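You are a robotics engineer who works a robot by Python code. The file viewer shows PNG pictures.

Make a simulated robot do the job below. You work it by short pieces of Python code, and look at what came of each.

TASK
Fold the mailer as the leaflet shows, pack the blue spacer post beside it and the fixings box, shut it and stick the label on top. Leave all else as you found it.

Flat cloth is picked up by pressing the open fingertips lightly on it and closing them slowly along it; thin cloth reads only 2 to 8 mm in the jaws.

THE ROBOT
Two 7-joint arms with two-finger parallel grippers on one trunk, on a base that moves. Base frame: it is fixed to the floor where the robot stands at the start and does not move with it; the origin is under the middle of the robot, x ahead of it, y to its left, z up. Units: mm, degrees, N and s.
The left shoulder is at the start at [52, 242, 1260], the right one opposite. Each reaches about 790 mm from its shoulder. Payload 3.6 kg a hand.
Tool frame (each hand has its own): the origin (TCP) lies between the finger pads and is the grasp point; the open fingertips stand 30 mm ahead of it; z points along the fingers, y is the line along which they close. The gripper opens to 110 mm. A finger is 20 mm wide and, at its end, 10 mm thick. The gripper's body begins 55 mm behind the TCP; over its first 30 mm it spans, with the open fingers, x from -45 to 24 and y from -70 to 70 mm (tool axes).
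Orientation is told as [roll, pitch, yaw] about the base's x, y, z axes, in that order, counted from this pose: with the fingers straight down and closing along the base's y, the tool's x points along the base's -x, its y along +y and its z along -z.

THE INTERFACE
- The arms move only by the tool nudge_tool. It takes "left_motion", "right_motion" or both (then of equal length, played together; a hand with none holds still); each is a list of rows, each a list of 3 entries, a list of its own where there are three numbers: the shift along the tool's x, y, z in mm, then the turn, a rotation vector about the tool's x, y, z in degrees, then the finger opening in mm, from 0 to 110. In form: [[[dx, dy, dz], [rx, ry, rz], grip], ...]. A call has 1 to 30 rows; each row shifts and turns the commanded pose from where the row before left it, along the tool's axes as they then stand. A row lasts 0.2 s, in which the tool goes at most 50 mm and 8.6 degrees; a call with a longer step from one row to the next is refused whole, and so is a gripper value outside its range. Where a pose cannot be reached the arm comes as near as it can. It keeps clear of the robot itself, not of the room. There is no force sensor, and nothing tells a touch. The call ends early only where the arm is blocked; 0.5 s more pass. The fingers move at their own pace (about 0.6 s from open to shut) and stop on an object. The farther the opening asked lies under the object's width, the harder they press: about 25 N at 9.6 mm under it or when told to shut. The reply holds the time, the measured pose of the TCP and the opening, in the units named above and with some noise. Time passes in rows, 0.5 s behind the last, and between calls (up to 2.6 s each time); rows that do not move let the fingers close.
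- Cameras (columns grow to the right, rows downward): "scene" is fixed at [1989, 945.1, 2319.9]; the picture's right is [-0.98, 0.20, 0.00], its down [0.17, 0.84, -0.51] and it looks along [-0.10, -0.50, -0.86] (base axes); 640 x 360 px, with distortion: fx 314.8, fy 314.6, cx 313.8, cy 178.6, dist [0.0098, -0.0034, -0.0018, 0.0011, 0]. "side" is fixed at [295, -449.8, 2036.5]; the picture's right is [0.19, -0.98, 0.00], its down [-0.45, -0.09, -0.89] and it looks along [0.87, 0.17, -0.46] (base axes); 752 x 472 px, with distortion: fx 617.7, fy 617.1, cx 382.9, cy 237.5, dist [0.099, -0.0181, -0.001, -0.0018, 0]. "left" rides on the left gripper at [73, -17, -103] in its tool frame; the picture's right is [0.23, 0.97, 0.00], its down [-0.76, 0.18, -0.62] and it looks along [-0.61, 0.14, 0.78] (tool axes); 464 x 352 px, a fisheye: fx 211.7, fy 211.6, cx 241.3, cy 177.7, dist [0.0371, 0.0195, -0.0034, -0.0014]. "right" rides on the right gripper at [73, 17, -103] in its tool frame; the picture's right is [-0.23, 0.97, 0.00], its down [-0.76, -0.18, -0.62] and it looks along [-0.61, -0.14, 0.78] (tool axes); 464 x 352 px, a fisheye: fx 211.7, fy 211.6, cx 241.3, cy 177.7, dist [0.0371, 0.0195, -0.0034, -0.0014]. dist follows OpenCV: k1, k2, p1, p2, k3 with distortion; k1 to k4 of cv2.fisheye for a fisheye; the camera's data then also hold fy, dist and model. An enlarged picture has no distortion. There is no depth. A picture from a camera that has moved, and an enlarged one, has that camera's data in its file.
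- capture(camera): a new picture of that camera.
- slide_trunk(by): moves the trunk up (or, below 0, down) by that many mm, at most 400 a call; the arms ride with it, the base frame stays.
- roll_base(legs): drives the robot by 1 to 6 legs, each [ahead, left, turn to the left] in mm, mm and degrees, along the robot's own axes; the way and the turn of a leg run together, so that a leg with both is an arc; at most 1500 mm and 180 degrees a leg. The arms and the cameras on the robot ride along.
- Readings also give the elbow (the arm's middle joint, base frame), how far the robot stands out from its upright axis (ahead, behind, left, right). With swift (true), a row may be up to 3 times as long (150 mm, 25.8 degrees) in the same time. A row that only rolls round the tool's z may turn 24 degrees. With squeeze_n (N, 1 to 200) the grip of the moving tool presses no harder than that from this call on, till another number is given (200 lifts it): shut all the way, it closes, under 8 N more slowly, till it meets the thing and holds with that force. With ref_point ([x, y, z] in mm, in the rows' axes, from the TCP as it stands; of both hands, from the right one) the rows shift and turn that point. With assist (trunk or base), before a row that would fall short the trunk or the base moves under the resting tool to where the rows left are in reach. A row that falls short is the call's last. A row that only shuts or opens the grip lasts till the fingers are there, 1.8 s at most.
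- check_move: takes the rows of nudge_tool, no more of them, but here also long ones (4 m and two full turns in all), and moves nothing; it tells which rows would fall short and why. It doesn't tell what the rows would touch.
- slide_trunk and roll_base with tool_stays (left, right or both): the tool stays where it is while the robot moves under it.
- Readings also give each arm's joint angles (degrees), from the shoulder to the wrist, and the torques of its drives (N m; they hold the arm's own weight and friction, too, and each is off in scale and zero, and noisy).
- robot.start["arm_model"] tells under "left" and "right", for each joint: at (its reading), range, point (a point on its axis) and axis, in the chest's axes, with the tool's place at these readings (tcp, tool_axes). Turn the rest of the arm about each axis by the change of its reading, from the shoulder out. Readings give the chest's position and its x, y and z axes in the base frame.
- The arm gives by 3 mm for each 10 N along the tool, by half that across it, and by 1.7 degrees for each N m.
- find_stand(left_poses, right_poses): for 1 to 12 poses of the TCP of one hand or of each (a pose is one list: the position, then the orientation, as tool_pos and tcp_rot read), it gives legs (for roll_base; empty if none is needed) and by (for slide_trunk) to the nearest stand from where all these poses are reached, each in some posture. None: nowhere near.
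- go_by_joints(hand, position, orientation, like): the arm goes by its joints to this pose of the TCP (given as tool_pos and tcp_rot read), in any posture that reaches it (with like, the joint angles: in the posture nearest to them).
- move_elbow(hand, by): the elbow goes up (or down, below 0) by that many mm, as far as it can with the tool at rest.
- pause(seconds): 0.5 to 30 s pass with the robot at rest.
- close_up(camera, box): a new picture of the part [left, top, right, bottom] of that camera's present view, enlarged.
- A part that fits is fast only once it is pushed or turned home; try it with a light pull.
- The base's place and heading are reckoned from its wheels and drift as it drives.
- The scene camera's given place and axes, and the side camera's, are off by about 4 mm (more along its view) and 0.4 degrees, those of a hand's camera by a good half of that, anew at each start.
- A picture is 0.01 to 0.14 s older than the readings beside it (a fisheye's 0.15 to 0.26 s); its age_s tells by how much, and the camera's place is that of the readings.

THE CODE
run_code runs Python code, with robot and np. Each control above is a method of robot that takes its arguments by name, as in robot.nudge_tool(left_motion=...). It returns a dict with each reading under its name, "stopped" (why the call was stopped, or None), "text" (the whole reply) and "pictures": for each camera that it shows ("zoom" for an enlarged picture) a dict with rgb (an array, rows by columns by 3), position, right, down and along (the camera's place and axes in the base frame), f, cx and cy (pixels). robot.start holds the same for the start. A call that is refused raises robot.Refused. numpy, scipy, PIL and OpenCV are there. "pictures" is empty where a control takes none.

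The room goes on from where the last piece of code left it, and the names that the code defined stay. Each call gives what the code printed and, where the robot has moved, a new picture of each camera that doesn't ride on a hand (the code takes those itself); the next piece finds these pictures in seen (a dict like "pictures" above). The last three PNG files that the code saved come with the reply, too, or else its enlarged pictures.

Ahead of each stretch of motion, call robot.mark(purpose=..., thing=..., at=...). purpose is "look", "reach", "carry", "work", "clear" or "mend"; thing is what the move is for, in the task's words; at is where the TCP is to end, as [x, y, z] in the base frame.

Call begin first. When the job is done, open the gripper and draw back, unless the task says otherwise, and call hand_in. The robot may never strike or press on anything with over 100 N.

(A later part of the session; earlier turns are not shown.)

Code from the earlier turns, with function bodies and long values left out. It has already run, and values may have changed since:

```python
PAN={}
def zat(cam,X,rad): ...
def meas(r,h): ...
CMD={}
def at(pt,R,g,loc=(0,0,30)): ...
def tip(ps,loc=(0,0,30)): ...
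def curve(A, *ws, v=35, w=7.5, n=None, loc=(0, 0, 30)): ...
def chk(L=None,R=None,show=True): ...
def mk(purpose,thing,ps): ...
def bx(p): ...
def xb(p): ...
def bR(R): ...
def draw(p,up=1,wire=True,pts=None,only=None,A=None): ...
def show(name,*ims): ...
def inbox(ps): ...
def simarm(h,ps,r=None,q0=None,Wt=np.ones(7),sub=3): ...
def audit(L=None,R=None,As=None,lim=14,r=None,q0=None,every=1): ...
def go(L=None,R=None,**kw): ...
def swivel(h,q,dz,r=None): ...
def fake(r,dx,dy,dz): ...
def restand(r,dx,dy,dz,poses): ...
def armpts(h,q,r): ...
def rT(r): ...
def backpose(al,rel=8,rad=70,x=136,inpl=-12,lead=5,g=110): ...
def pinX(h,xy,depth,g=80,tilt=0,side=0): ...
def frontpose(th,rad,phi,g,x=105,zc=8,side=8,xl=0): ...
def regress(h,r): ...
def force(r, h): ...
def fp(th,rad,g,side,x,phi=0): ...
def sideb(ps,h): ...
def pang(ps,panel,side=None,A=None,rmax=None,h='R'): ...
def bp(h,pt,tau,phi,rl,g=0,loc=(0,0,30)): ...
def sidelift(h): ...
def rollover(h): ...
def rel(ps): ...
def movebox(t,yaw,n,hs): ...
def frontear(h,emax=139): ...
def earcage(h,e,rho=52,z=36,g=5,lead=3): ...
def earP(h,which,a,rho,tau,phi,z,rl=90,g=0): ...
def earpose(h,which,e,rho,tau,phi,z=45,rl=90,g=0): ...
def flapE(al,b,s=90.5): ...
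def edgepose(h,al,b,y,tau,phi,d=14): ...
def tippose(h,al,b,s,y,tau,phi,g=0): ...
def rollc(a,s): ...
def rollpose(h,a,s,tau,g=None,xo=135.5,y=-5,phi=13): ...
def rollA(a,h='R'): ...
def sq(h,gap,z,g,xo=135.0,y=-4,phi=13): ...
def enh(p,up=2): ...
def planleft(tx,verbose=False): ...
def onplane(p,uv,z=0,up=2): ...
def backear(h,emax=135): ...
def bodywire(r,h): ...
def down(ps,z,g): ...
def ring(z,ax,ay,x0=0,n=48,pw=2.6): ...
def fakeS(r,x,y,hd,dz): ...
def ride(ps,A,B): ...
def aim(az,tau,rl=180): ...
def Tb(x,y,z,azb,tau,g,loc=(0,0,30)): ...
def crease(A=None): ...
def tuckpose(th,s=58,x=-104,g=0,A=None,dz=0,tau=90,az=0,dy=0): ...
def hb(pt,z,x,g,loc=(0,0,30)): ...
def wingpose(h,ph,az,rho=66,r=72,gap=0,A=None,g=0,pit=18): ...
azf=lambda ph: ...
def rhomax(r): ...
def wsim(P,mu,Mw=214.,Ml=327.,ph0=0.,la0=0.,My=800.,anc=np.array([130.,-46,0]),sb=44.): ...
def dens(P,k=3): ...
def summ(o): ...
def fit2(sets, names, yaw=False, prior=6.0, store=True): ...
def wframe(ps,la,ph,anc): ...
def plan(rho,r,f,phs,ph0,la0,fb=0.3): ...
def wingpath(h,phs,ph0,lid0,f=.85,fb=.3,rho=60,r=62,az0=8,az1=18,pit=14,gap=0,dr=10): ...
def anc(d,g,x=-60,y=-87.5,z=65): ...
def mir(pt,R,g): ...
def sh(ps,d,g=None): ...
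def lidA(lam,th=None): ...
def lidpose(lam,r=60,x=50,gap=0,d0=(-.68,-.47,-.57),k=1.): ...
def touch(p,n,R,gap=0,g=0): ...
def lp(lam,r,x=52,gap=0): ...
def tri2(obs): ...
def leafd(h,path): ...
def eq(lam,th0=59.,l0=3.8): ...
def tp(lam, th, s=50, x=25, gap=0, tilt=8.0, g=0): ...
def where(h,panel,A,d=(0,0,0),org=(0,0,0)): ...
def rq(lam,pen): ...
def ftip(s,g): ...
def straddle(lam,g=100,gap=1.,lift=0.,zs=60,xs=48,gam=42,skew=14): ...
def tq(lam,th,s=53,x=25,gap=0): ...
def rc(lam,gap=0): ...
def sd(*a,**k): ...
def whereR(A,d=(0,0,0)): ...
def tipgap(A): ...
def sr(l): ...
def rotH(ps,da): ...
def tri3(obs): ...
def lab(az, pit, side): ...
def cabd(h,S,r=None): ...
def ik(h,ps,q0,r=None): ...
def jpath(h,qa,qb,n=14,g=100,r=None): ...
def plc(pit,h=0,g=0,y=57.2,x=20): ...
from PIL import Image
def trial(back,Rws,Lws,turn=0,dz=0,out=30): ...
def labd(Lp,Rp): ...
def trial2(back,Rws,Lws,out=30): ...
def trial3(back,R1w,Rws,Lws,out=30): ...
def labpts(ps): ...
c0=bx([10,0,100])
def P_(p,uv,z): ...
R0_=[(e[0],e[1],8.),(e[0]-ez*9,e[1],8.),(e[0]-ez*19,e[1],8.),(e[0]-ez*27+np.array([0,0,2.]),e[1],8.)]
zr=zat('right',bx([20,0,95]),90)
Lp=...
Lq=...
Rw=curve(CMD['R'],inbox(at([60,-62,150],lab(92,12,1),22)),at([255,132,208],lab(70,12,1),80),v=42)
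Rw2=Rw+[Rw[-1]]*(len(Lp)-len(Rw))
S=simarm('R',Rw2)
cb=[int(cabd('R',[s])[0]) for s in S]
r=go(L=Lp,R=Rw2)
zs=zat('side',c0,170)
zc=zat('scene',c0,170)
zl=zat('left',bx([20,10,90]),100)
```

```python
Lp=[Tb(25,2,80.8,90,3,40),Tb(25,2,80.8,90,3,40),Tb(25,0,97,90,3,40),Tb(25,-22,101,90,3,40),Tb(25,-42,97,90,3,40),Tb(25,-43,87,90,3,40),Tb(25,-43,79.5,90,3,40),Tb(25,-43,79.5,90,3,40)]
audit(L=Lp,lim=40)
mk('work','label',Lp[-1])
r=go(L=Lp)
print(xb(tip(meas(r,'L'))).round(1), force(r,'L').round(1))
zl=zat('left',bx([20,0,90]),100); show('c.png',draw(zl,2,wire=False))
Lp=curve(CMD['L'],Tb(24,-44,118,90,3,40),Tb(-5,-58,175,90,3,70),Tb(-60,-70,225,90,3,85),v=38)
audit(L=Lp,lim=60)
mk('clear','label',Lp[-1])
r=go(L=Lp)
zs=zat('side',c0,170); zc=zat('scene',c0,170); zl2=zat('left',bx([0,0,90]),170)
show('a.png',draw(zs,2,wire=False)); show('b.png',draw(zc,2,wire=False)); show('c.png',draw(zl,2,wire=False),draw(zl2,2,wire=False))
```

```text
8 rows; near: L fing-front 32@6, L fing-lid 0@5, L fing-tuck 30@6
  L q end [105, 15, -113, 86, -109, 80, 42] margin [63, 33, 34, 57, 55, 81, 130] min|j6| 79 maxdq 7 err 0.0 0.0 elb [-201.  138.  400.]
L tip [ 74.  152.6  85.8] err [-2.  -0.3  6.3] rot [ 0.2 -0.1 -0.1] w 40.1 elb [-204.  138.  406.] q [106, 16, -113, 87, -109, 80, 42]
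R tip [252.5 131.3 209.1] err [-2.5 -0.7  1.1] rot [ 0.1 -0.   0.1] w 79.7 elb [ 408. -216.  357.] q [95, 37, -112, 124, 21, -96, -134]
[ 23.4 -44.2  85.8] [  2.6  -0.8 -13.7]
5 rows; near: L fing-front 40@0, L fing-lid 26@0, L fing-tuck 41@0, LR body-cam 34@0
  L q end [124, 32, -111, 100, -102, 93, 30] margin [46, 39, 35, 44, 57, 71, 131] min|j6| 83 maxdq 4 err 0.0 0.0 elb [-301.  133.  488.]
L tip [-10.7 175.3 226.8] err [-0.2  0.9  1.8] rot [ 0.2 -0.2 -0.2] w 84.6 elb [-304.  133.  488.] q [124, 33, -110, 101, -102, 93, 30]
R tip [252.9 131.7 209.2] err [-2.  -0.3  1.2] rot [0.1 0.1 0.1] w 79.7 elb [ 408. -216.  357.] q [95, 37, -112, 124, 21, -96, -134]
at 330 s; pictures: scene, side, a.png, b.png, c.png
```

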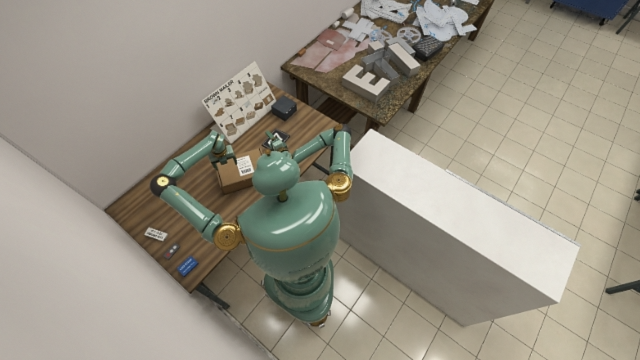

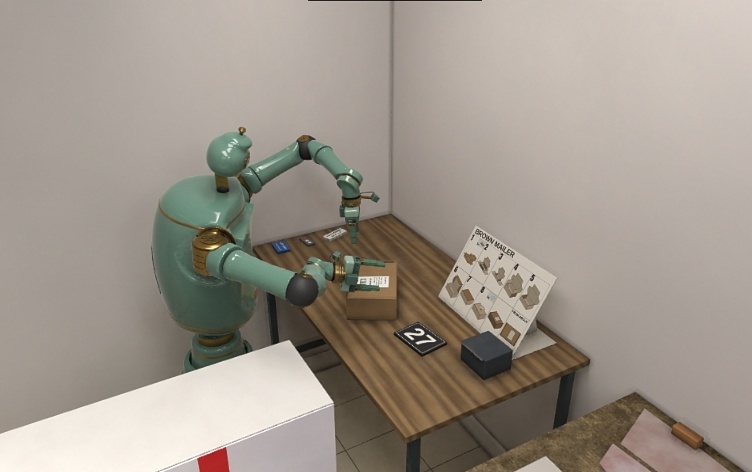

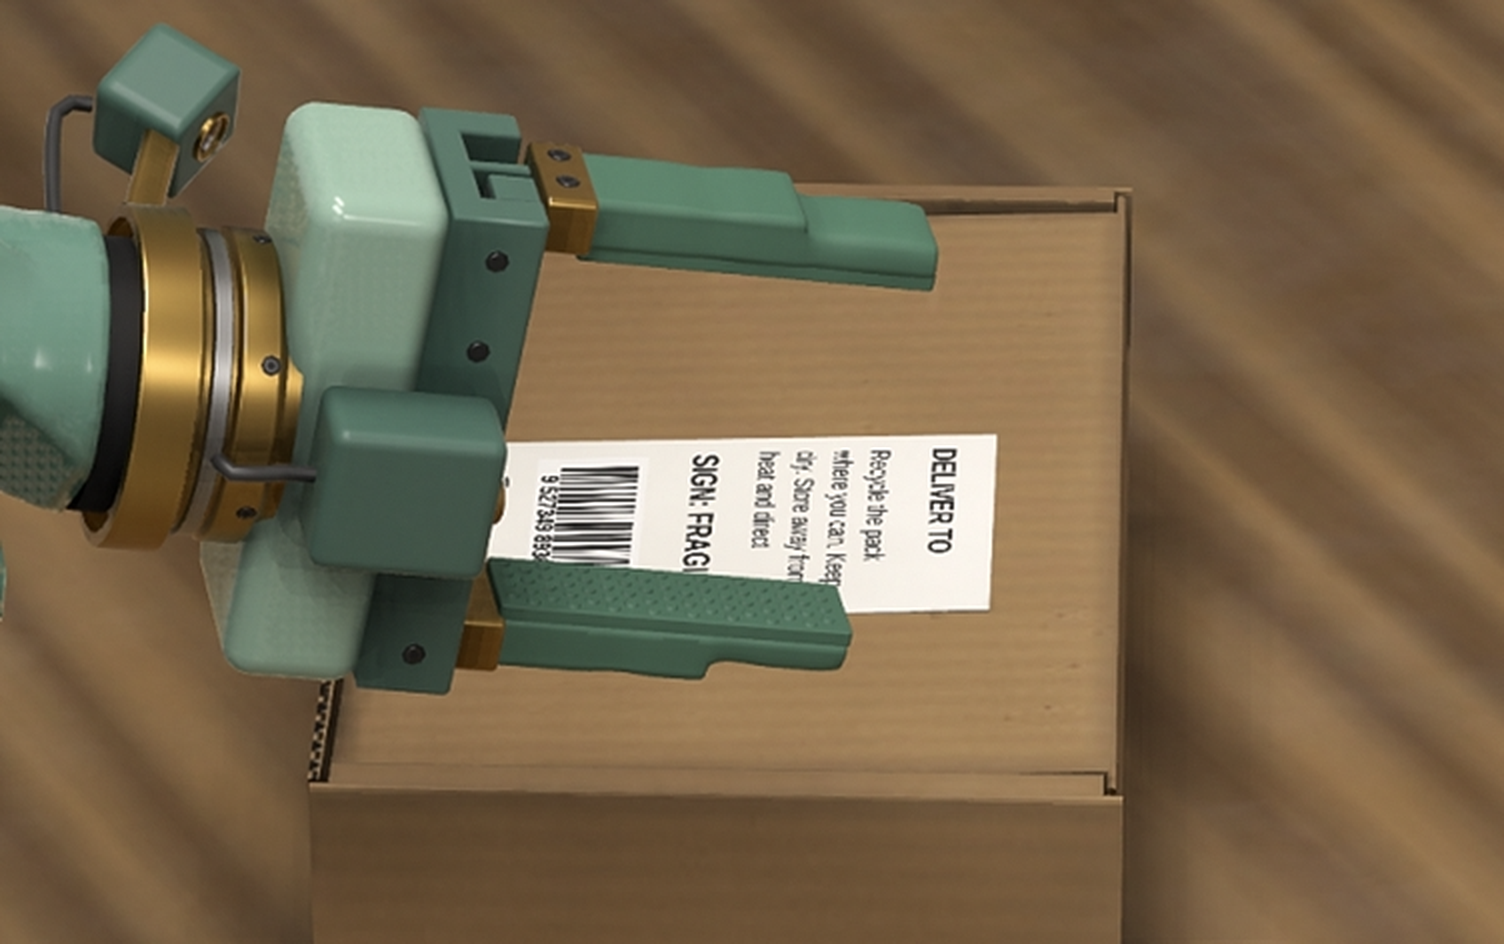

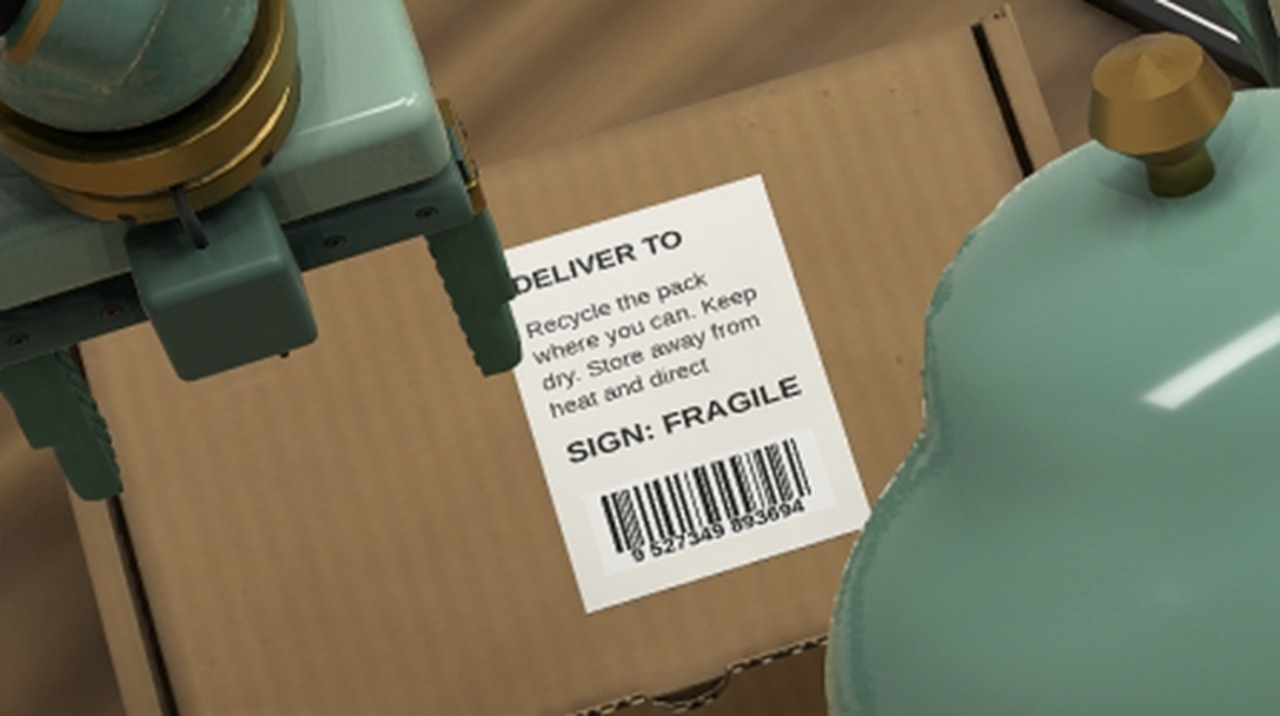

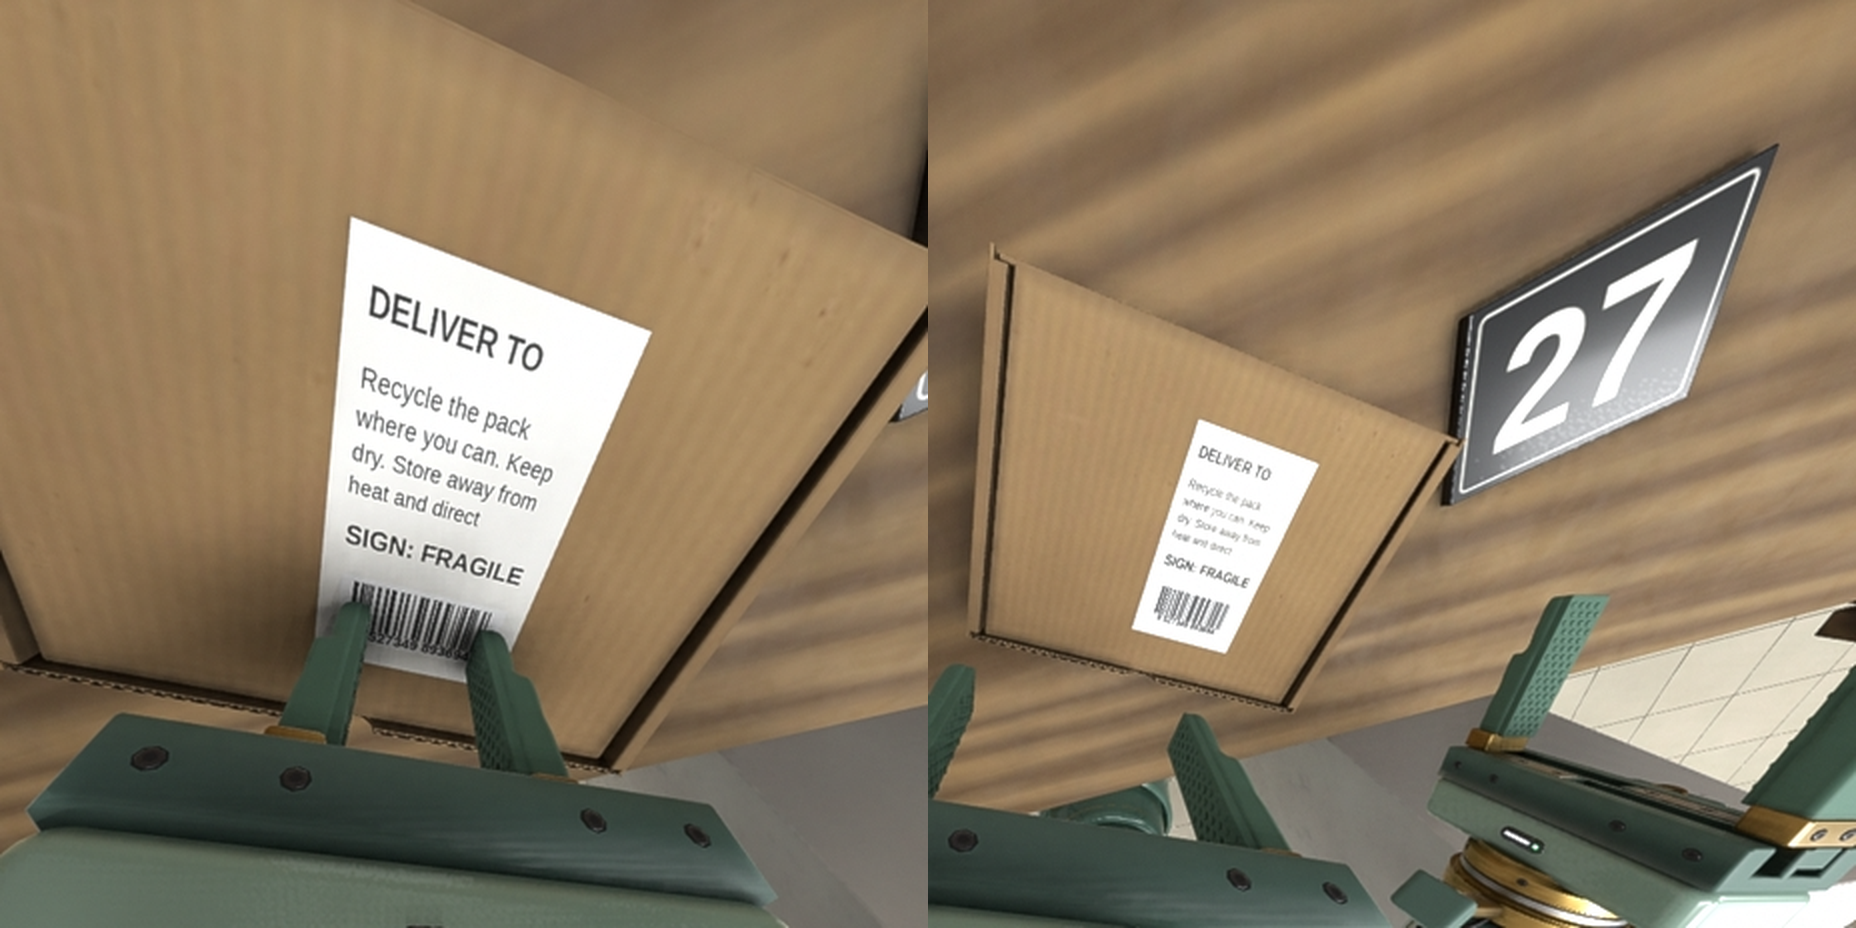

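```python
r=robot.pause(seconds=3); last=r
zl3=zat('left',bx([0,0,90]),170); zc=zat('scene',c0,170)
show('c.png',draw(zl3,2,wire=False),draw(zc,1,wire=False))
for nm,uv,z in [('FL',(270,420),90),('FR',(391,463),90),('NL',(203,628),86),('NR',(299,653),86),('boxBL',(63,244),91),('boxBR',(536,441),91),('boxFL',(40,636),90),('boxFR',(364,712),90)]:
    print(nm,P_(zl2,uv,z))
s0=robot.start['pictures']; a=robot.capture(camera='scene')['pictures']['scene']; b=robot.capture(camera='side')['pictures']['side']
def cr(p,box,k): return Image.fromarray(p['rgb']).crop(box).resize(((box[2]-box[0])*k,(box[3]-box[1])*k),Image.LANCZOS)
def pair(n,p,q,box,k):
    A_,B_=cr(p,box,k),cr(q,box,k); im=Image.new('RGB',(A_.width*2,A_.height)); im.paste(A_,(0,0)); im.paste(B_,(A_.width,0)); im.save(n)
pair('a.png',s0['scene'],a,(90,20,400,320),3); pair('b.png',s0['side'],b,(230,190,640,472),2)
```

```text
FL [-19.4  52.4]
FR [56.7 51.5]
NL [-21.8 -61.1]
NR [ 55.7 -62.3]
boxBL [-134.5   84.6]
boxBR [131.2  78.4]
boxFL [-137.   -91.9]
boxFR [129.4 -94.7]
at 333 s; pictures: scene, side, c.png, a.png, b.png
```

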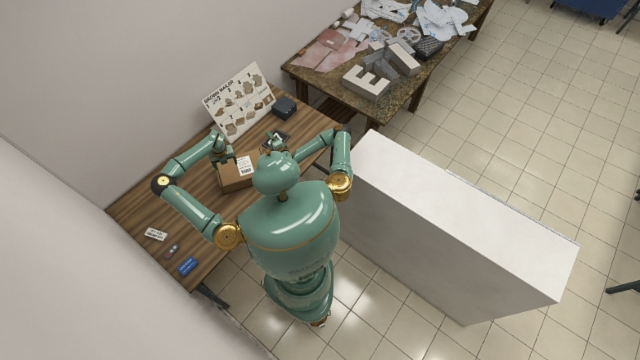

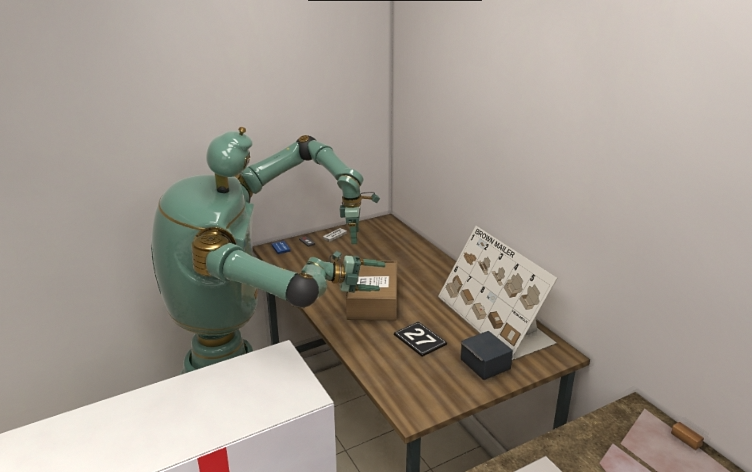

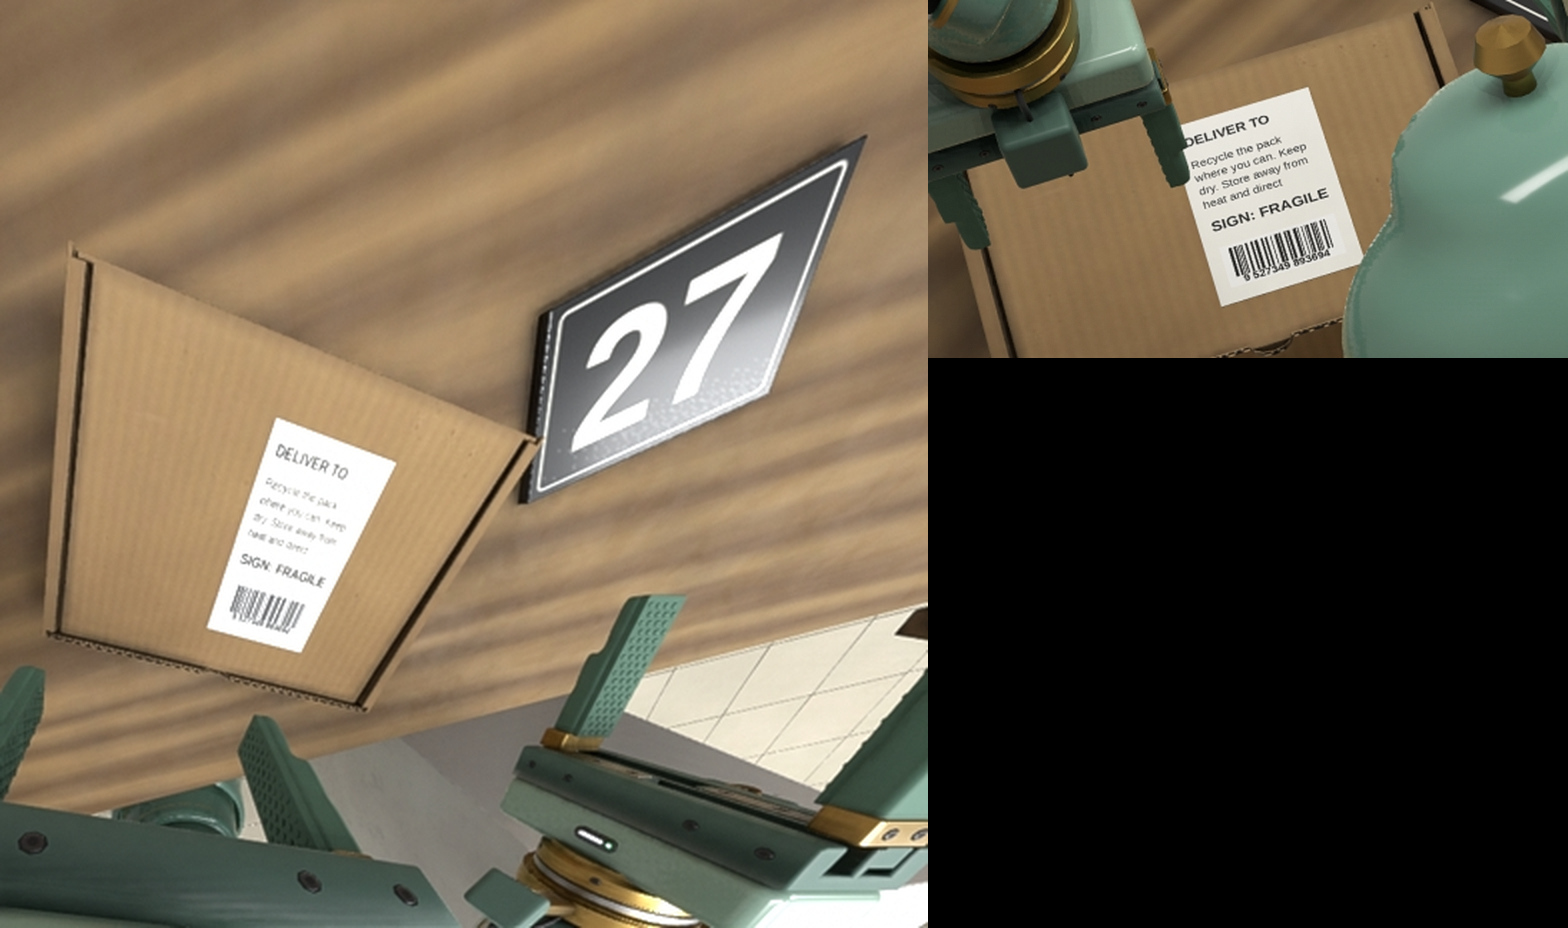

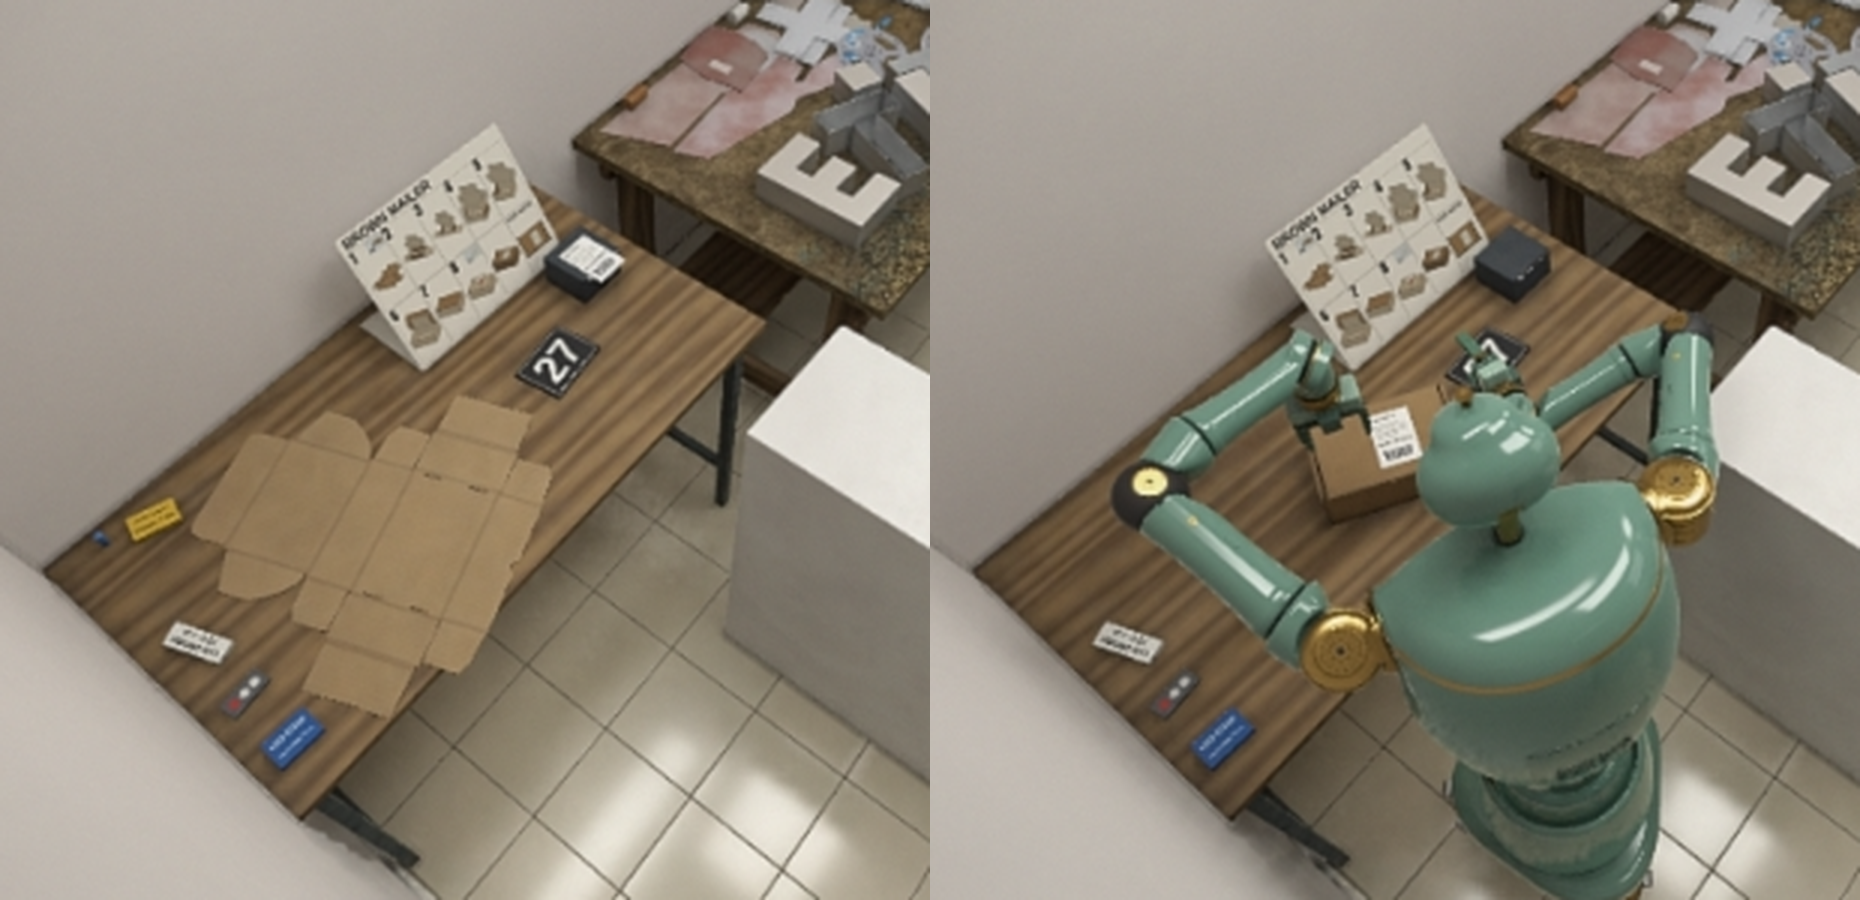

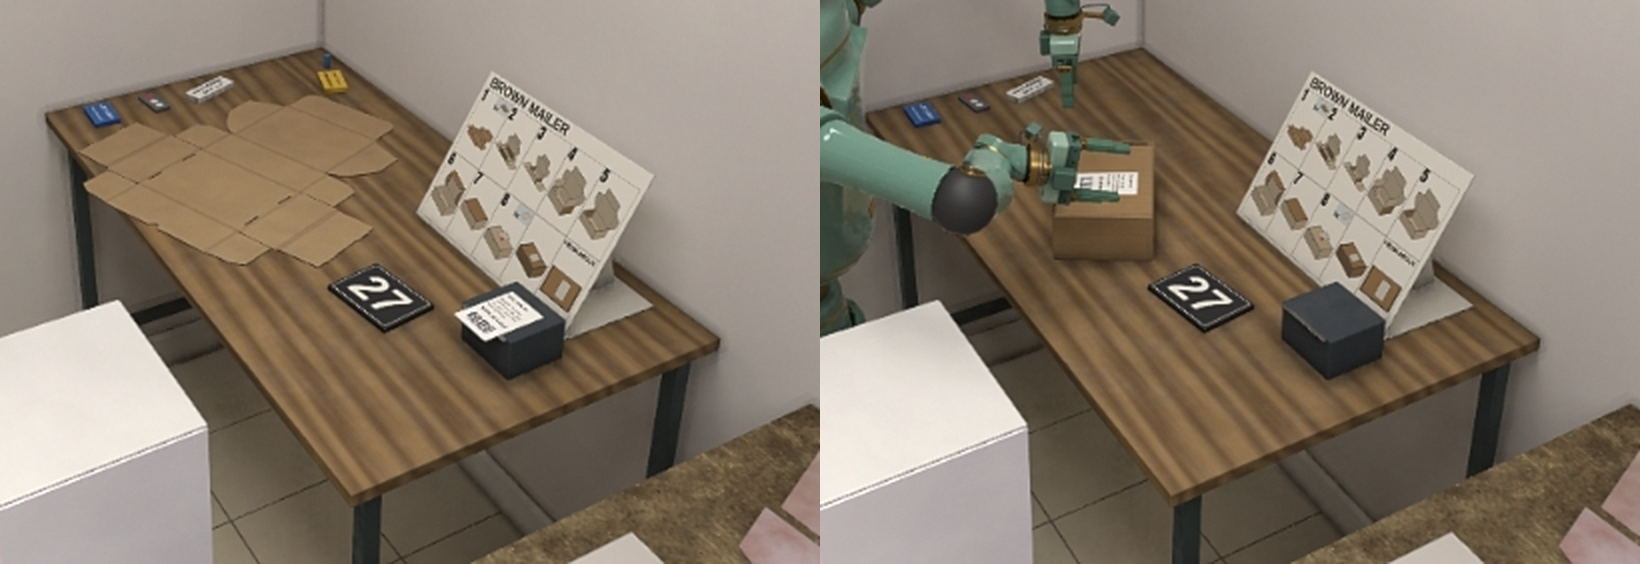

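Request:
hand_in()

```text
Handed in.
```

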